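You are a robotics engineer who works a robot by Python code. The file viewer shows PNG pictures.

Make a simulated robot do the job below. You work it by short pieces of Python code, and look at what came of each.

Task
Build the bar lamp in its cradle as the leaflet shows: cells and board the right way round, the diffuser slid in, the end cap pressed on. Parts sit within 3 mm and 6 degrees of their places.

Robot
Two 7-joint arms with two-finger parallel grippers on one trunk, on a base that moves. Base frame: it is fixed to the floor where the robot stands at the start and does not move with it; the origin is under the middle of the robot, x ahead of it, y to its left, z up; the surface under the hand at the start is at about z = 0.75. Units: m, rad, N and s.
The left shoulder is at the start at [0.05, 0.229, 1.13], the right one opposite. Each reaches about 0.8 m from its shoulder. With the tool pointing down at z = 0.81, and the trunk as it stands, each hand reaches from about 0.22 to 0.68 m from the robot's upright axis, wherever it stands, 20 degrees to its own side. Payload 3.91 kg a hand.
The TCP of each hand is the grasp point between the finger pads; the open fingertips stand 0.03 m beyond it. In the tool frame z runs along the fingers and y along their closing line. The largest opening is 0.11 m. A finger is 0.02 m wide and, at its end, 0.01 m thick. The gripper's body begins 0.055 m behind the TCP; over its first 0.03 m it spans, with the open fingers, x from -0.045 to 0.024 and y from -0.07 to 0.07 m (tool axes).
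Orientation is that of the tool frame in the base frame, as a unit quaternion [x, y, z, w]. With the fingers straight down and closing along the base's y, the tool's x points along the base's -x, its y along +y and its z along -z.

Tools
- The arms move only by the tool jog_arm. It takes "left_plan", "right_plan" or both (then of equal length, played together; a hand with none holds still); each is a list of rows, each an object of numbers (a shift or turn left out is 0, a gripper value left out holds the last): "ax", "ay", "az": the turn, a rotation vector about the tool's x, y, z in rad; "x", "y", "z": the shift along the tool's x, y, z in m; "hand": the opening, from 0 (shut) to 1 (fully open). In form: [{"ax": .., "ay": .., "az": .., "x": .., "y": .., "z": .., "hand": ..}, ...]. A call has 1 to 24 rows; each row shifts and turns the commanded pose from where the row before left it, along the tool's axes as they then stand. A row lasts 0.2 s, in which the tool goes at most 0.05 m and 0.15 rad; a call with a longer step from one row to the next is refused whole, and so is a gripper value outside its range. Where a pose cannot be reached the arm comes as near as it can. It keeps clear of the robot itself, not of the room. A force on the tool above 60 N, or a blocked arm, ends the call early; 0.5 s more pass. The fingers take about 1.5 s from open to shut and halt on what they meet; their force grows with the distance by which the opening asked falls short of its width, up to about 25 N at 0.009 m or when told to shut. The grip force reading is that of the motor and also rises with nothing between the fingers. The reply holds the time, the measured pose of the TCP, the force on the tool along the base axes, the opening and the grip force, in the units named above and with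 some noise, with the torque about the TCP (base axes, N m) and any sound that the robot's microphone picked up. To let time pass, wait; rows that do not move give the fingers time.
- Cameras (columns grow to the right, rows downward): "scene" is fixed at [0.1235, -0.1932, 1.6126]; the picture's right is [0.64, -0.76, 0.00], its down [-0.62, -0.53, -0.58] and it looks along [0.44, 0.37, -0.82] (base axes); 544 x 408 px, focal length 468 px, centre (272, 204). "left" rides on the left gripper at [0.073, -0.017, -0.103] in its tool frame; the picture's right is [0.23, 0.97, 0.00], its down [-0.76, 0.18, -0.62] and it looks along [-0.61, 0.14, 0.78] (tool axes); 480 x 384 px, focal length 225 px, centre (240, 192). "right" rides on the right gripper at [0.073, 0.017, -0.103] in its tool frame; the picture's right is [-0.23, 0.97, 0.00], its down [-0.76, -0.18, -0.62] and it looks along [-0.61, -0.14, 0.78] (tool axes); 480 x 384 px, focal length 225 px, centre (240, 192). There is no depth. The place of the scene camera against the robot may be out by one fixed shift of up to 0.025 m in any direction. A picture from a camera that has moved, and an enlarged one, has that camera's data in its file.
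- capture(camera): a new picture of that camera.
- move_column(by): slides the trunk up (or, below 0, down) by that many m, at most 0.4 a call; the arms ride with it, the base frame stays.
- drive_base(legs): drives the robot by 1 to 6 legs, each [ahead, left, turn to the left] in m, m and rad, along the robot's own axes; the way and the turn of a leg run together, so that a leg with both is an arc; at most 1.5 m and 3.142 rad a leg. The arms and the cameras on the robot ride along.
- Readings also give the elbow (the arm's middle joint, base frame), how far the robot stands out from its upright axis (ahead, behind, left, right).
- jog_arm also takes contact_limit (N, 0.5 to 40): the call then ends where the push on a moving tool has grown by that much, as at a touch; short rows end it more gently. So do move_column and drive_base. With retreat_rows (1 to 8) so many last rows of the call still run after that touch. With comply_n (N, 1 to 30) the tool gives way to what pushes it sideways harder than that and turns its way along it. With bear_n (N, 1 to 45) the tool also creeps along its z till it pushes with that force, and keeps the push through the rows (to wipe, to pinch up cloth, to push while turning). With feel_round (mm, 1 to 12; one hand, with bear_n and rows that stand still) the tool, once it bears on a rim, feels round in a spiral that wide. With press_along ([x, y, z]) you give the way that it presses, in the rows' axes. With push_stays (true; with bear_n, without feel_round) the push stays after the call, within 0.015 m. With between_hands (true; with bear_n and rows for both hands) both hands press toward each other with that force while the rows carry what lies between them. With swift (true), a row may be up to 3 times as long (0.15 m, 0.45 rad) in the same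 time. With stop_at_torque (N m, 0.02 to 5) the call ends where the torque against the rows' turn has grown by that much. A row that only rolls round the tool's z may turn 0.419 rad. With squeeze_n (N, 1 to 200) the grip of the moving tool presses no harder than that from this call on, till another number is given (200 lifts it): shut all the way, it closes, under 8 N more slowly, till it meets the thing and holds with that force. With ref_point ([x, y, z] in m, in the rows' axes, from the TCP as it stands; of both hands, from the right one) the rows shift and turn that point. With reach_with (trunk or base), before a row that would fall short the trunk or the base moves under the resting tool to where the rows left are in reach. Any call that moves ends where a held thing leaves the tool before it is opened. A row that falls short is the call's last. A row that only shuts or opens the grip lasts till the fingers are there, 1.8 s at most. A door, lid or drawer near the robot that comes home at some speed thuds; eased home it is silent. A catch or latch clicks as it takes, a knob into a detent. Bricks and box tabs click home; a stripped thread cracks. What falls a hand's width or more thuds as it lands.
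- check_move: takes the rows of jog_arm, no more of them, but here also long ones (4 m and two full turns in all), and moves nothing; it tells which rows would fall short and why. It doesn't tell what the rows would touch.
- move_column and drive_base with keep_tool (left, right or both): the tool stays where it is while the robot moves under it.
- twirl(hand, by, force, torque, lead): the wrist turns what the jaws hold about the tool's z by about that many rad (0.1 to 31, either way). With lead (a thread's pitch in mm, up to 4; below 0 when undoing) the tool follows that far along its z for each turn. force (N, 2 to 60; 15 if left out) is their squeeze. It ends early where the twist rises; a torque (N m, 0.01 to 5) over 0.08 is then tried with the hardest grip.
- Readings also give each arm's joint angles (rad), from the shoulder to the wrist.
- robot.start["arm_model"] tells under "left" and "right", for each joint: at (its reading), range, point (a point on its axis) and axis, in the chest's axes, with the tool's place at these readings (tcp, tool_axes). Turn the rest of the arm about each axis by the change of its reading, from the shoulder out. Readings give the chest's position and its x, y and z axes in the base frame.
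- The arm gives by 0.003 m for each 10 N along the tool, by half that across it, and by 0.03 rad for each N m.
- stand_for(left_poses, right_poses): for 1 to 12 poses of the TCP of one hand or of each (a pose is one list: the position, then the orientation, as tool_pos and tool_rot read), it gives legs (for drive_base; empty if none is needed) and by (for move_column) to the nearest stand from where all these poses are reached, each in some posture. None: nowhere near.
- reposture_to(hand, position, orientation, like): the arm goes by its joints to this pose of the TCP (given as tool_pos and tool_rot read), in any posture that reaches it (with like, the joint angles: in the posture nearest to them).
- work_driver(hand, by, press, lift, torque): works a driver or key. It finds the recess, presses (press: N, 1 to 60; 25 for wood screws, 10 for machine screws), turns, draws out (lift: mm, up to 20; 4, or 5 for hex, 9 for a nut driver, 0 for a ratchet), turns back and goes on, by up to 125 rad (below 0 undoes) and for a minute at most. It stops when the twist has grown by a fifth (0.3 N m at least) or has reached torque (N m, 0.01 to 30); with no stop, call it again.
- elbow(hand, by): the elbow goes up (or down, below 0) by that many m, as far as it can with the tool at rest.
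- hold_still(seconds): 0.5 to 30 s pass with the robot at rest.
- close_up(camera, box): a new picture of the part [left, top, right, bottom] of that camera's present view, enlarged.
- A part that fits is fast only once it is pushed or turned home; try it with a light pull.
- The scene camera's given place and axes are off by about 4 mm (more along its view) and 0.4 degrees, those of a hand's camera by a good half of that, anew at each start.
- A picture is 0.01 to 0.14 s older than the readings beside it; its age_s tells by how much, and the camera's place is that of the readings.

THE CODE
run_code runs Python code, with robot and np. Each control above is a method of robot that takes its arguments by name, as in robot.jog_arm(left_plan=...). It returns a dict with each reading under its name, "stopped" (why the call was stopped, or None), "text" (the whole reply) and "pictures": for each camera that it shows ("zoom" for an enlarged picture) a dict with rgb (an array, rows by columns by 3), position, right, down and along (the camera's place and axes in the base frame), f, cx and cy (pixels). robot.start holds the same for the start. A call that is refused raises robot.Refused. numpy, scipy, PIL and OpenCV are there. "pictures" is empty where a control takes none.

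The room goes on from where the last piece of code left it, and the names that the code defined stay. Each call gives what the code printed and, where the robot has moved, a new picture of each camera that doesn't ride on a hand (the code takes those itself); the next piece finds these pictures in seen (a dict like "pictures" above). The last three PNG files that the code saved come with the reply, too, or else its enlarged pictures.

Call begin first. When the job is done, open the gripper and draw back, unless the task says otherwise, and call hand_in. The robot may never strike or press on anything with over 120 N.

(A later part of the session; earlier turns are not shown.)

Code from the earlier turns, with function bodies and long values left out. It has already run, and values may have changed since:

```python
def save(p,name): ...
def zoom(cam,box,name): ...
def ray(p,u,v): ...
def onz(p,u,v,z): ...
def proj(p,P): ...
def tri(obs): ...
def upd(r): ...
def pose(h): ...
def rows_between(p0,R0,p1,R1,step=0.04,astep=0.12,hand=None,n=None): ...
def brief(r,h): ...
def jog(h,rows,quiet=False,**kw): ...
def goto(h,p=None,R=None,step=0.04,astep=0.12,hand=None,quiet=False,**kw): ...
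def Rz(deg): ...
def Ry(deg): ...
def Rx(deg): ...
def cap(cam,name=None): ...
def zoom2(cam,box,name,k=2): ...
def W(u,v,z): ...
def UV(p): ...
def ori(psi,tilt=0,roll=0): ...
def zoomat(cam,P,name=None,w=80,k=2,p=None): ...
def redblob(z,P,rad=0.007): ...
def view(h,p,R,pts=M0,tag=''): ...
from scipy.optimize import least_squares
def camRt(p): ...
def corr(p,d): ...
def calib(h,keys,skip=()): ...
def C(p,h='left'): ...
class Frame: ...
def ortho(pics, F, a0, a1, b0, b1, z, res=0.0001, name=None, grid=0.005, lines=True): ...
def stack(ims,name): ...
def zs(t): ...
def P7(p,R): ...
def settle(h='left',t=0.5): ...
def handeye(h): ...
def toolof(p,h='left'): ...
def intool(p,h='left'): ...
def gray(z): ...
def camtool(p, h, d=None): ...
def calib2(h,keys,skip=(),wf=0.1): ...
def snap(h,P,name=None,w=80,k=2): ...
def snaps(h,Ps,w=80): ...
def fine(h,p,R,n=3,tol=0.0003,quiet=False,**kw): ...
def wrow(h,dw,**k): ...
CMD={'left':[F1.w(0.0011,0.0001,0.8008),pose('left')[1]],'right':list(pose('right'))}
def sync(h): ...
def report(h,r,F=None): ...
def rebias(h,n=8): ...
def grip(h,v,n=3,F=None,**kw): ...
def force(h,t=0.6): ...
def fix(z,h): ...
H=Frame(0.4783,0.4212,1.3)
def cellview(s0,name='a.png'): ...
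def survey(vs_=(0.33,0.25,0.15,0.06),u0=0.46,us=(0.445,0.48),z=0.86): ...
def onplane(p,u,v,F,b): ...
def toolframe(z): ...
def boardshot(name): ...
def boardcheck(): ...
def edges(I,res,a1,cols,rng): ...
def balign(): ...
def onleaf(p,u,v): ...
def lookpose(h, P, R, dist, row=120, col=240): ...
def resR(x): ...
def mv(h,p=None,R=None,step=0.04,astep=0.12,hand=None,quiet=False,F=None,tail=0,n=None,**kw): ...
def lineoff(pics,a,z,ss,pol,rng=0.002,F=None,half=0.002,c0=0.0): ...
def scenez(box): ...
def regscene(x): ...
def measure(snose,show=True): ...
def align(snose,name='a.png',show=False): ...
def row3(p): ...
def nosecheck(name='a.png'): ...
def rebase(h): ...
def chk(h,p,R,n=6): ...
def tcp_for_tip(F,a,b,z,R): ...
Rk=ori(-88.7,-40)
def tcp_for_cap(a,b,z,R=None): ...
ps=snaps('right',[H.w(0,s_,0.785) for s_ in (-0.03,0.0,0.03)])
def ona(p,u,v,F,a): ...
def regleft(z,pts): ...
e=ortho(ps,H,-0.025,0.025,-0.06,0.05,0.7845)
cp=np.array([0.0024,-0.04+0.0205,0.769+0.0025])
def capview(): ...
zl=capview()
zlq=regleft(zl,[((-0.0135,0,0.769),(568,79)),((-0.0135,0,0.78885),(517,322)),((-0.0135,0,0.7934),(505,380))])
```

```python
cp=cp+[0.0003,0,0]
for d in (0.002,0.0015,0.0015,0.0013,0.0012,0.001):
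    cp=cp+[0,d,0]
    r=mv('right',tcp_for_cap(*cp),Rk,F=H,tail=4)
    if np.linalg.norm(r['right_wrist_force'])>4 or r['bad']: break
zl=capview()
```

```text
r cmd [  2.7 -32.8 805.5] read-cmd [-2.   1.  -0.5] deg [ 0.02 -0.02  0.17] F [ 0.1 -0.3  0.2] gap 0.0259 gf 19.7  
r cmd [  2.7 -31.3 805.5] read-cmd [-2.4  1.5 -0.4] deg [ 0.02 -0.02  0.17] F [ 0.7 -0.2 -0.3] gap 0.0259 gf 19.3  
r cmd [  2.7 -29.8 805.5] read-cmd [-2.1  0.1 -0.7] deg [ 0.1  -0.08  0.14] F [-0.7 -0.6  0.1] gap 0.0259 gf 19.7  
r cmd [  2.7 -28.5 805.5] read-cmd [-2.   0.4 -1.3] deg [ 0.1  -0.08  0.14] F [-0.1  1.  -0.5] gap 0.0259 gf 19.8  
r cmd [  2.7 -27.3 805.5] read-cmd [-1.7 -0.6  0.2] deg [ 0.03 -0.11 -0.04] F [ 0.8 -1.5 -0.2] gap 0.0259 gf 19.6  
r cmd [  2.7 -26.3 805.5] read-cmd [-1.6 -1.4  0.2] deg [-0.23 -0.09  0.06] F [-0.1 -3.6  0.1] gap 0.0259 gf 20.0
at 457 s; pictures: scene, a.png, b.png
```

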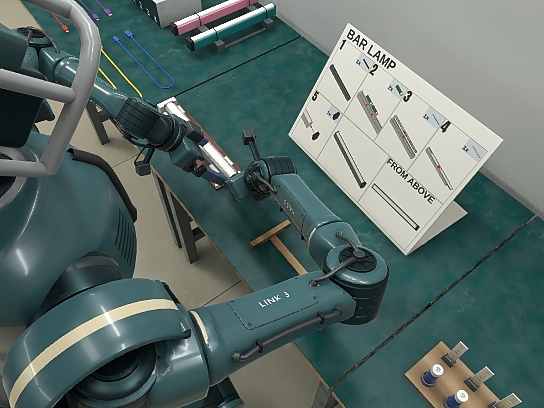

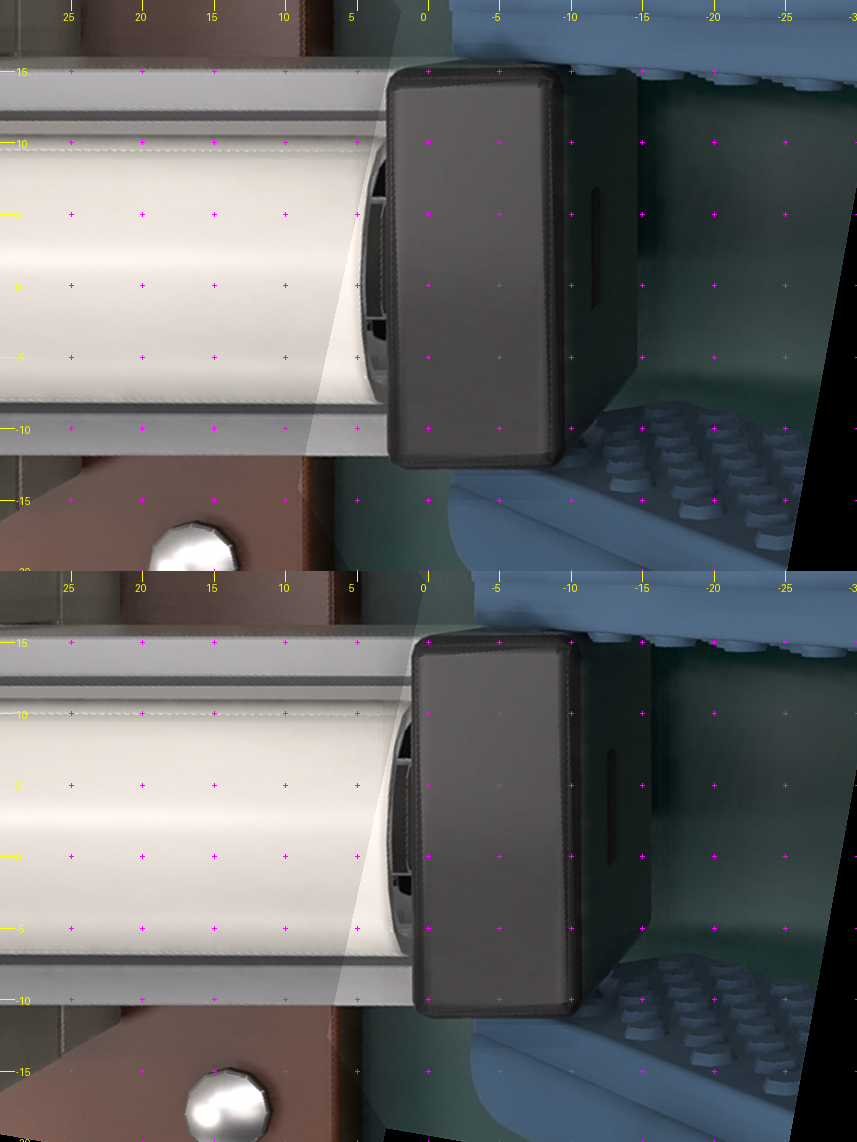

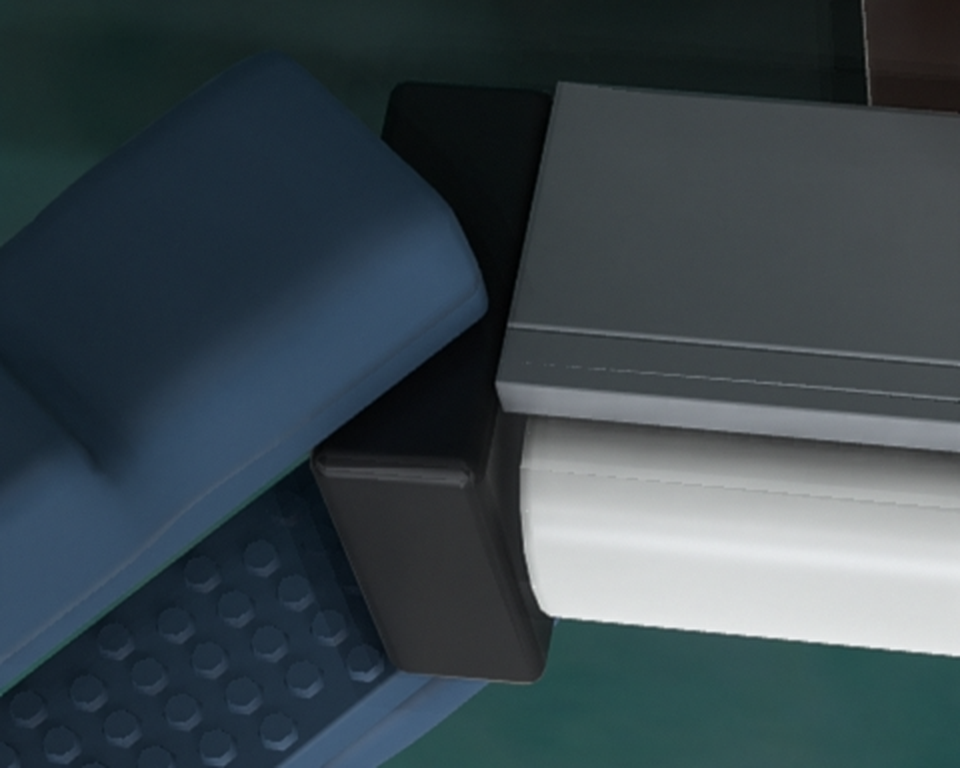

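```python
grip('right',0.0,n=2,squeeze_n=200,F=H)
for i in range(8):
    cp=cp+[0,0.0012,0]
    r=mv('right',tcp_for_cap(*cp),Rk,F=H,tail=4)
    f=H.R.inv().apply(r['right_wrist_force'])
    if f[1]<-18 or r['bad'] or 'click' in r['text'] or 'sound' in r['text']: break
print(r['text'])
zl=capview()
```

```text
r cmd [  2.7 -26.3 805.5] read-cmd [-1.5 -1.4  0.2] deg [-0.23 -0.09  0.06] F [-0.6 -3.9  0. ] gap 0.0259 gf 24.6  
r cmd [  2.7 -25.1 805.5] read-cmd [-1.3 -2.6  0.3] deg [-0.33 -0.15 -0.04] F [-1.4 -6.9  1.1] gap 0.0259 gf 24.8  
r cmd [  2.7 -23.9 805.5] read-cmd [-1.1 -3.3 -0.6] deg [-0.57 -0.1  -0.02] F [-0.6 -9.4  0.3] gap 0.0259 gf 24.6  
r cmd [  2.7 -22.7 805.5] read-cmd [-1.1 -4.5 -0.6] deg [-0.5  -0.02  0.01] F [-0.3 -8.8  1.6] gap 0.0259 gf 25.2  
r cmd [  2.7 -21.5 805.5] read-cmd [-1.2 -5.7 -0.6] deg [-0.41 -0.08 -0.01] F [ -1.  -11.5   1.5] gap 0.0259 gf 25.5  heard: snap
r cmd [  2.7 -20.3 805.5] read-cmd [-1.2 -6.9 -0.5] deg [-0.41 -0.08 -0.01] F [ -1.8 -14.9   2.5] gap 0.0259 gf 25.4  
r cmd [  2.7 -19.1 805.5] read-cmd [-1.1 -8.  -0.5] deg [-0.4   0.04  0.11] F [ -2.2 -17.5   2.7] gap 0.0259 gf 24.6  
r cmd [  2.7 -17.9 805.5] read-cmd [-1.1 -9.1 -0.5] deg [-0.68 -0.01 -0.06] F [ -2.5 -20.1   3.3] gap 0.0259 gf 24.7  
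time_s: 465.6
left_tool_pos: [0.5304, 0.337, 0.8606]
left_tool_rot: [0.215, 0.929, -0.07, 0.294]
left_wrist_force: [0.1, 0.3, 0.5]
left_mean force: [-0.11, 0.07, 0.01]
left_wrist_torque: [0.03, -0.02, 0.01]
left_finger_gap: 0.11
left_gripper_force: 0.1
left_joint angles: [0.803, 1.082, -1.269, 2.442, -2.644, 1.311, -1.976]
left_elbow: [0.4084, 0.6863, 1.0213]
right_tool_pos: [0.5616, 0.2663, 0.805]
right_tool_rot: [0.736, 0.588, 0.263, -0.21]
right_wrist_force: [-6.9, -19.1, 3.3]
right_mean force: [-6.67, -19.63, 3.68]
right_wrist_torque: [-0.04, 0.04, 0.1]
right_finger_gap: 0.0259
right_gripper_force: 24.7
right_joint angles: [1.325, 0.19, -1.833, 1.487, -1.541, 0.595, -0.391]
right_elbow: [0.3949, -0.0972, 1.0526]
right joints allow a turn about the tool's z of: [5.061, -2.618]
trunk travel left (down, up): [-0.35, 0.153]
robot x, y, heading: [0.1232, 0.2461, -0.243]
stands out: [0.479, 0.295, 0.555, 0.333]
chest position: [0.1218, 0.2459, 1.1303]
chest axes: [[0.9706, -0.2407, 0.0004], [0.2407, 0.9706, 0.0018], [-0.0008, -0.0016, 1.0]]
at 466 s; pictures: scene, a.png, b.png
```

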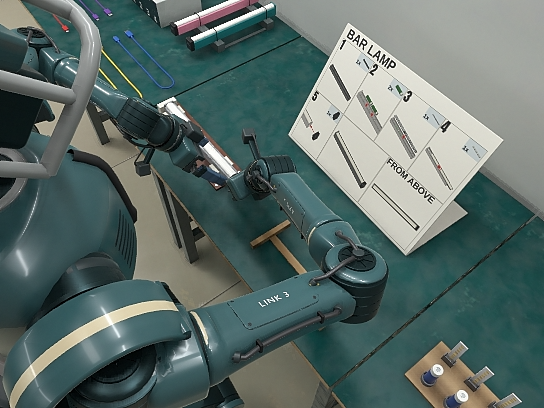

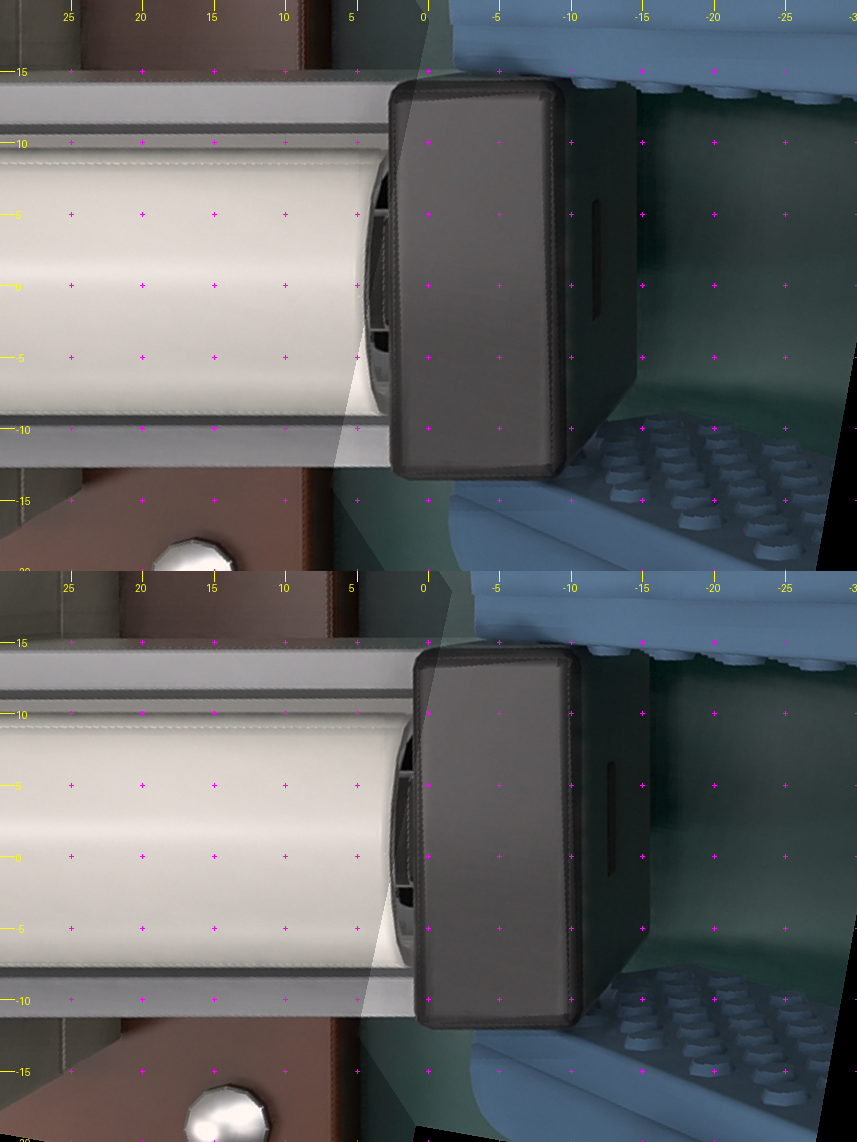

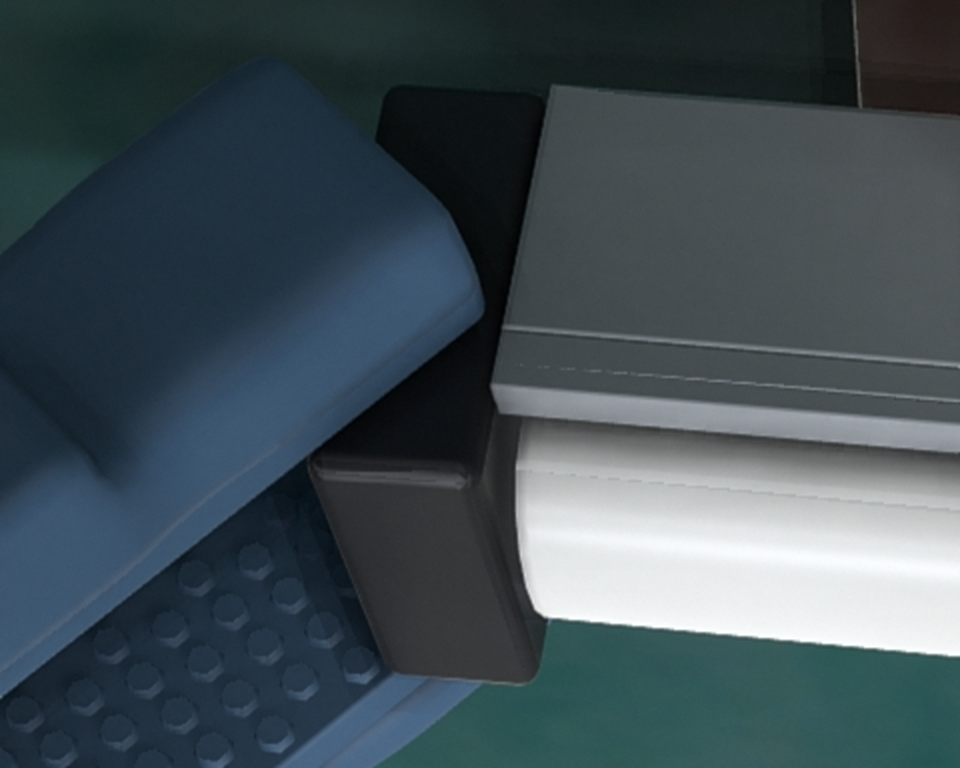

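```python
s_n=cp[1]-0.0100
cp[1]=s_n
r=mv('right',tcp_for_cap(*cp),Rk,step=0.002,F=H,tail=5)
z0=snap('left',H.w(0,0.005,0.785),'a.png',w=100)
cp[1]=s_n-0.002
r=mv('right',tcp_for_cap(*cp),Rk,step=0.001,F=H,tail=5)
z1_=snap('left',H.w(0,0.005,0.785),'b.png',w=100)
```

```text
r cmd [  2.7 -27.9 805.5] read-cmd [-0.7  0.8  0.6] deg [-0.07  0.05  0.19] F [-0.5  0.5 -0.6] gap 0.0259 gf 25.0  
r cmd [  2.7 -29.9 805.5] read-cmd [-2.4  0.1 -0.4] deg [-0.07  0.05  0.19] F [-0.5  0.5 -0.4] gap 0.0259 gf 24.4
at 469 s; pictures: scene, a.png, b.png
```

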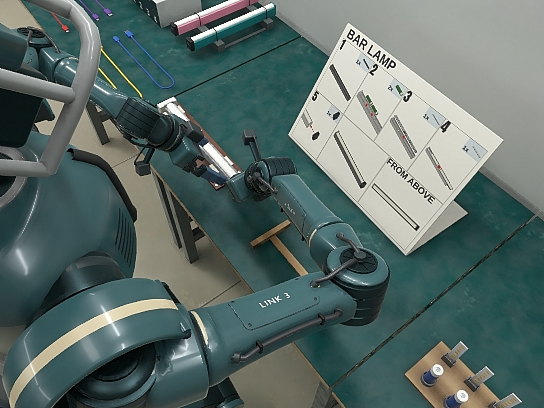

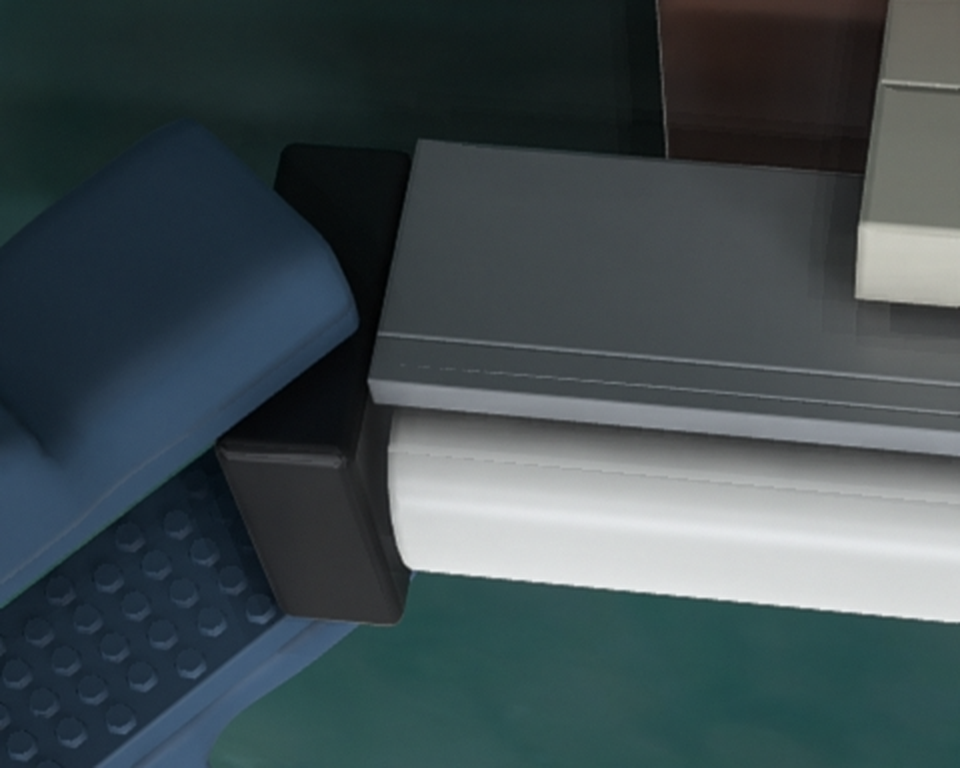

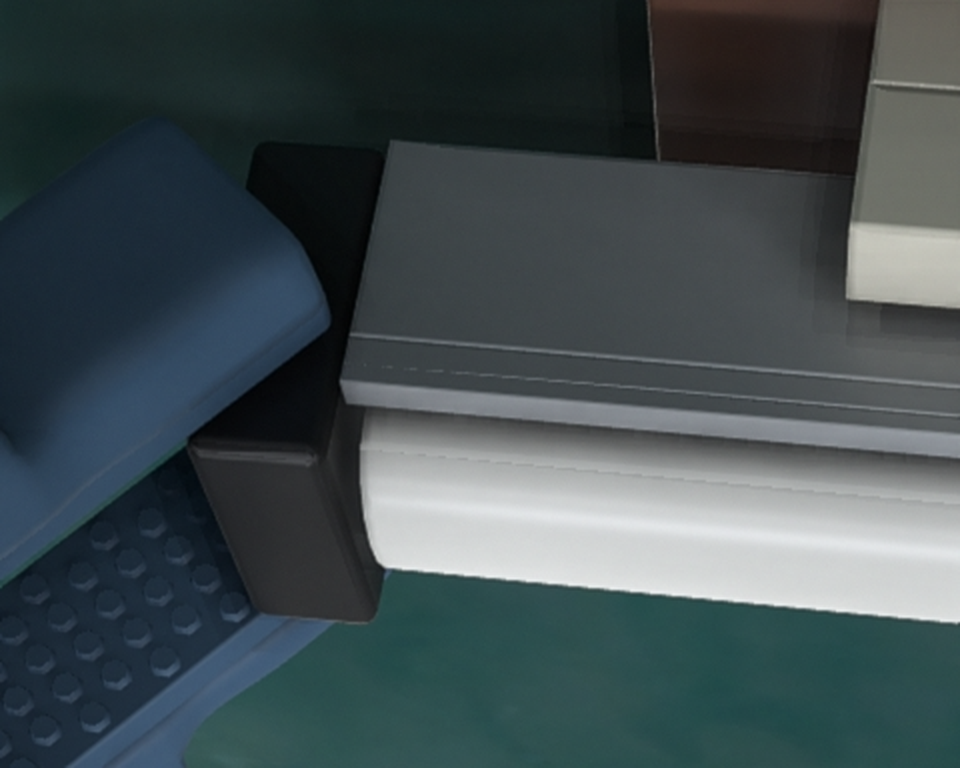

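```python
cp[1]=s_n
r=mv('right',tcp_for_cap(*cp),Rk,step=0.001,F=H,tail=4)
for i in range(3):
    cp[1]+=0.001
    r=mv('right',tcp_for_cap(*cp),Rk,F=H,tail=5)
    if H.R.inv().apply(r['right_wrist_force'])[1]<-1.8: break
grip('right',0.45,n=4,F=H)
mv('right',CMD['right'][0]-0.05*Rk.apply([0,0,1]),step=0.01,F=H)
mv('right',W(0.47,0.22,0.92),step=0.03,hand=1.0)
mv('right',W(0.42,0.0,1.0),ori(-90,-15),step=0.03)
zf1=snap('left',H.w(0,0.0,0.785),'a.png',w=100)
mv('left',W(0.44,0.50,0.92),ori(0,10),step=0.02)
mv('left',W(0.47,0.52,0.91),ori(90))
out=[]
for s_ in (0.06,0.33):
    mv('left',H.w(-0.017,s_,0.87),ori(91.3),tail=2,quiet=True)
    out.append(snaps('left',[H.w(0,s_+d,0.795) for d in (-0.065,-0.035)]))
stack([ortho(out[0],H,-0.025,0.025,-0.03,0.05,0.7997),ortho(out[1],H,-0.025,0.025,0.24,0.32,0.7997)],'b.png')
mv('left',W(0.42,0.80,1.0),ori(60))
zoom2('scene',[140,90,260,200],'c.png')
```

```text
r cmd [  2.7 -27.9 805.5] read-cmd [-2.5  0.1  0.3] deg [-0.13 -0.03  0.16] F [-0.7  0.1 -0.4] gap 0.0259 gf 24.4  
r cmd [  2.7 -26.9 805.5] read-cmd [-2.4 -0.6  0.4] deg [-0.17 -0.01  0.09] F [-0.6 -3.1  0.2] gap 0.0259 gf 25.2  
r cmd [  2.7 -26.9 805.5] read-cmd [-2.   0.6  0.1] deg [-0.17 -0.01  0.09] F [-0.1 -0.6 -0.1] gap 0.05 gf 0.1  
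r cmd [  2.7 -59.  843.8] read-cmd [-2.7  0.6  0.9] deg [-0.31 -0.12 -0.12] F [-1.3 -0.1 -0.5] gap 0.05 gf 0.1  
r cmd [470. 220. 920.] read-cmd [-2.3  1.5  0.3] deg [-0.12 -0.31 -0.02] F [-0.2 -0.3  0.3] gap 0.1092 gf 0.2  
r cmd [ 420.   -0. 1000.] read-cmd [-2.7 -0.   0.2] deg [-0.01 -0.05  0.07] F [ 0.4 -0.2 -0.1] gap 0.1092 gf 0.1  
l cmd [440. 500. 920.] read-cmd [-2.7  0.8  1.5] deg [ 0.21 -0.14 -0.05] F [-0.1  0.2 -0.2] gap 0.11 gf 0.0  
l cmd [470. 520. 910.] read-cmd [-0.9  1.   1.1] deg [ 0.04 -0.32  0.1 ] F [ 0.7  0.4 -0.4] gap 0.11 gf 0.1  
l cmd [ 420.  800. 1000.] read-cmd [-1.5 -0.8  1.1] deg [ 0.07 -0.09 -0.1 ] F [-0.2  1.   0.5] gap 0.11 gf 0.0
at 489 s; pictures: scene, a.png, b.png, c.png
```

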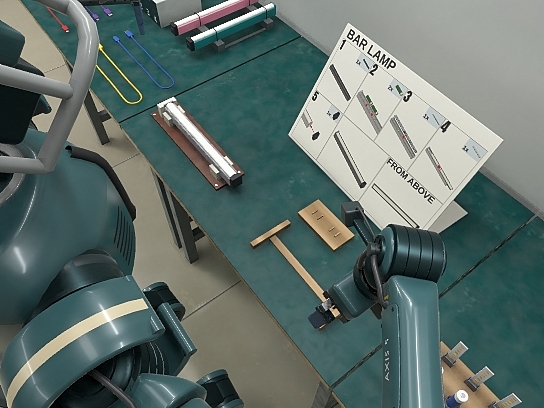

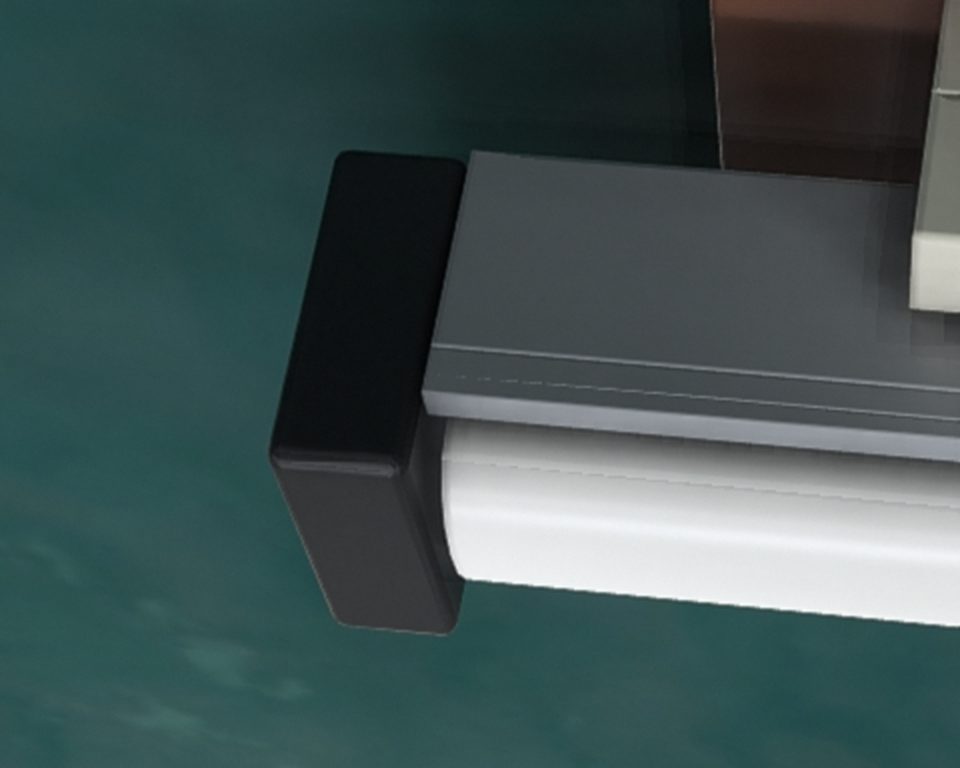

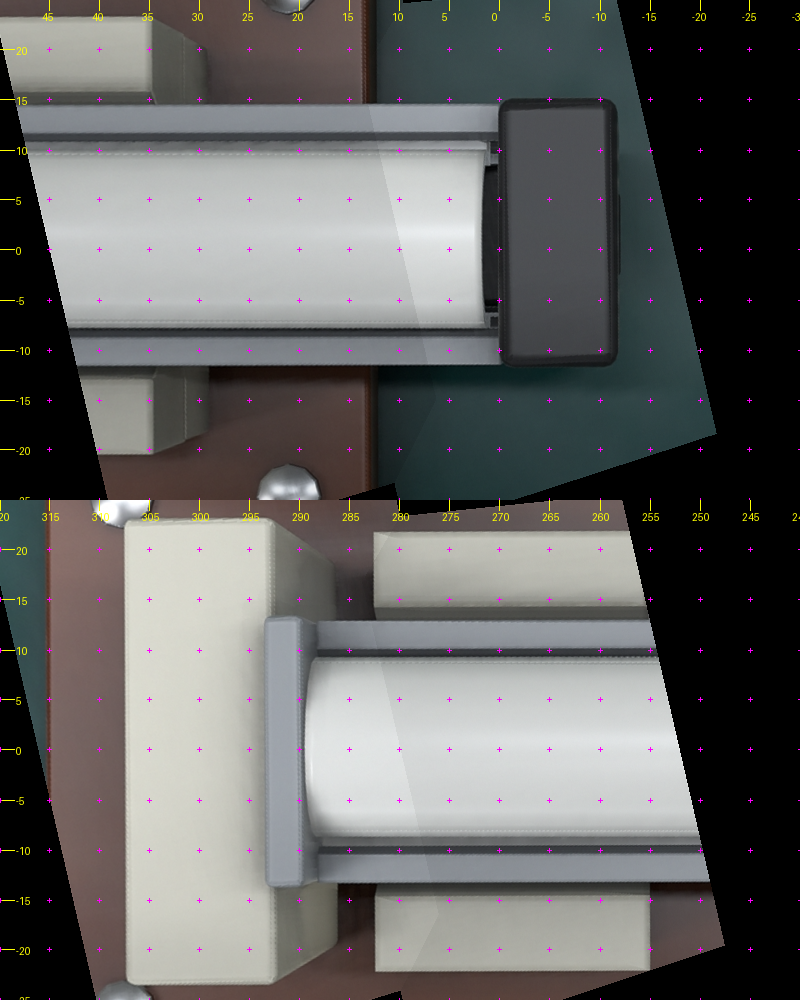

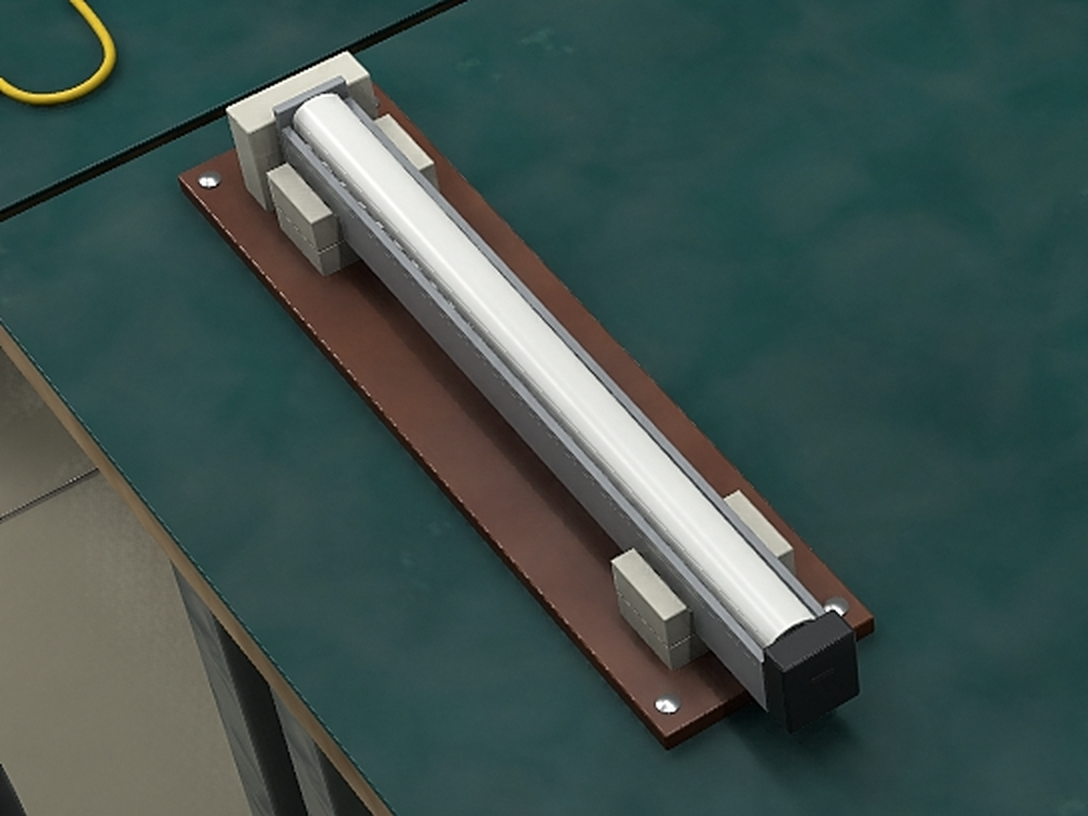

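Request:
hand_in()

```text
Handed in.
```

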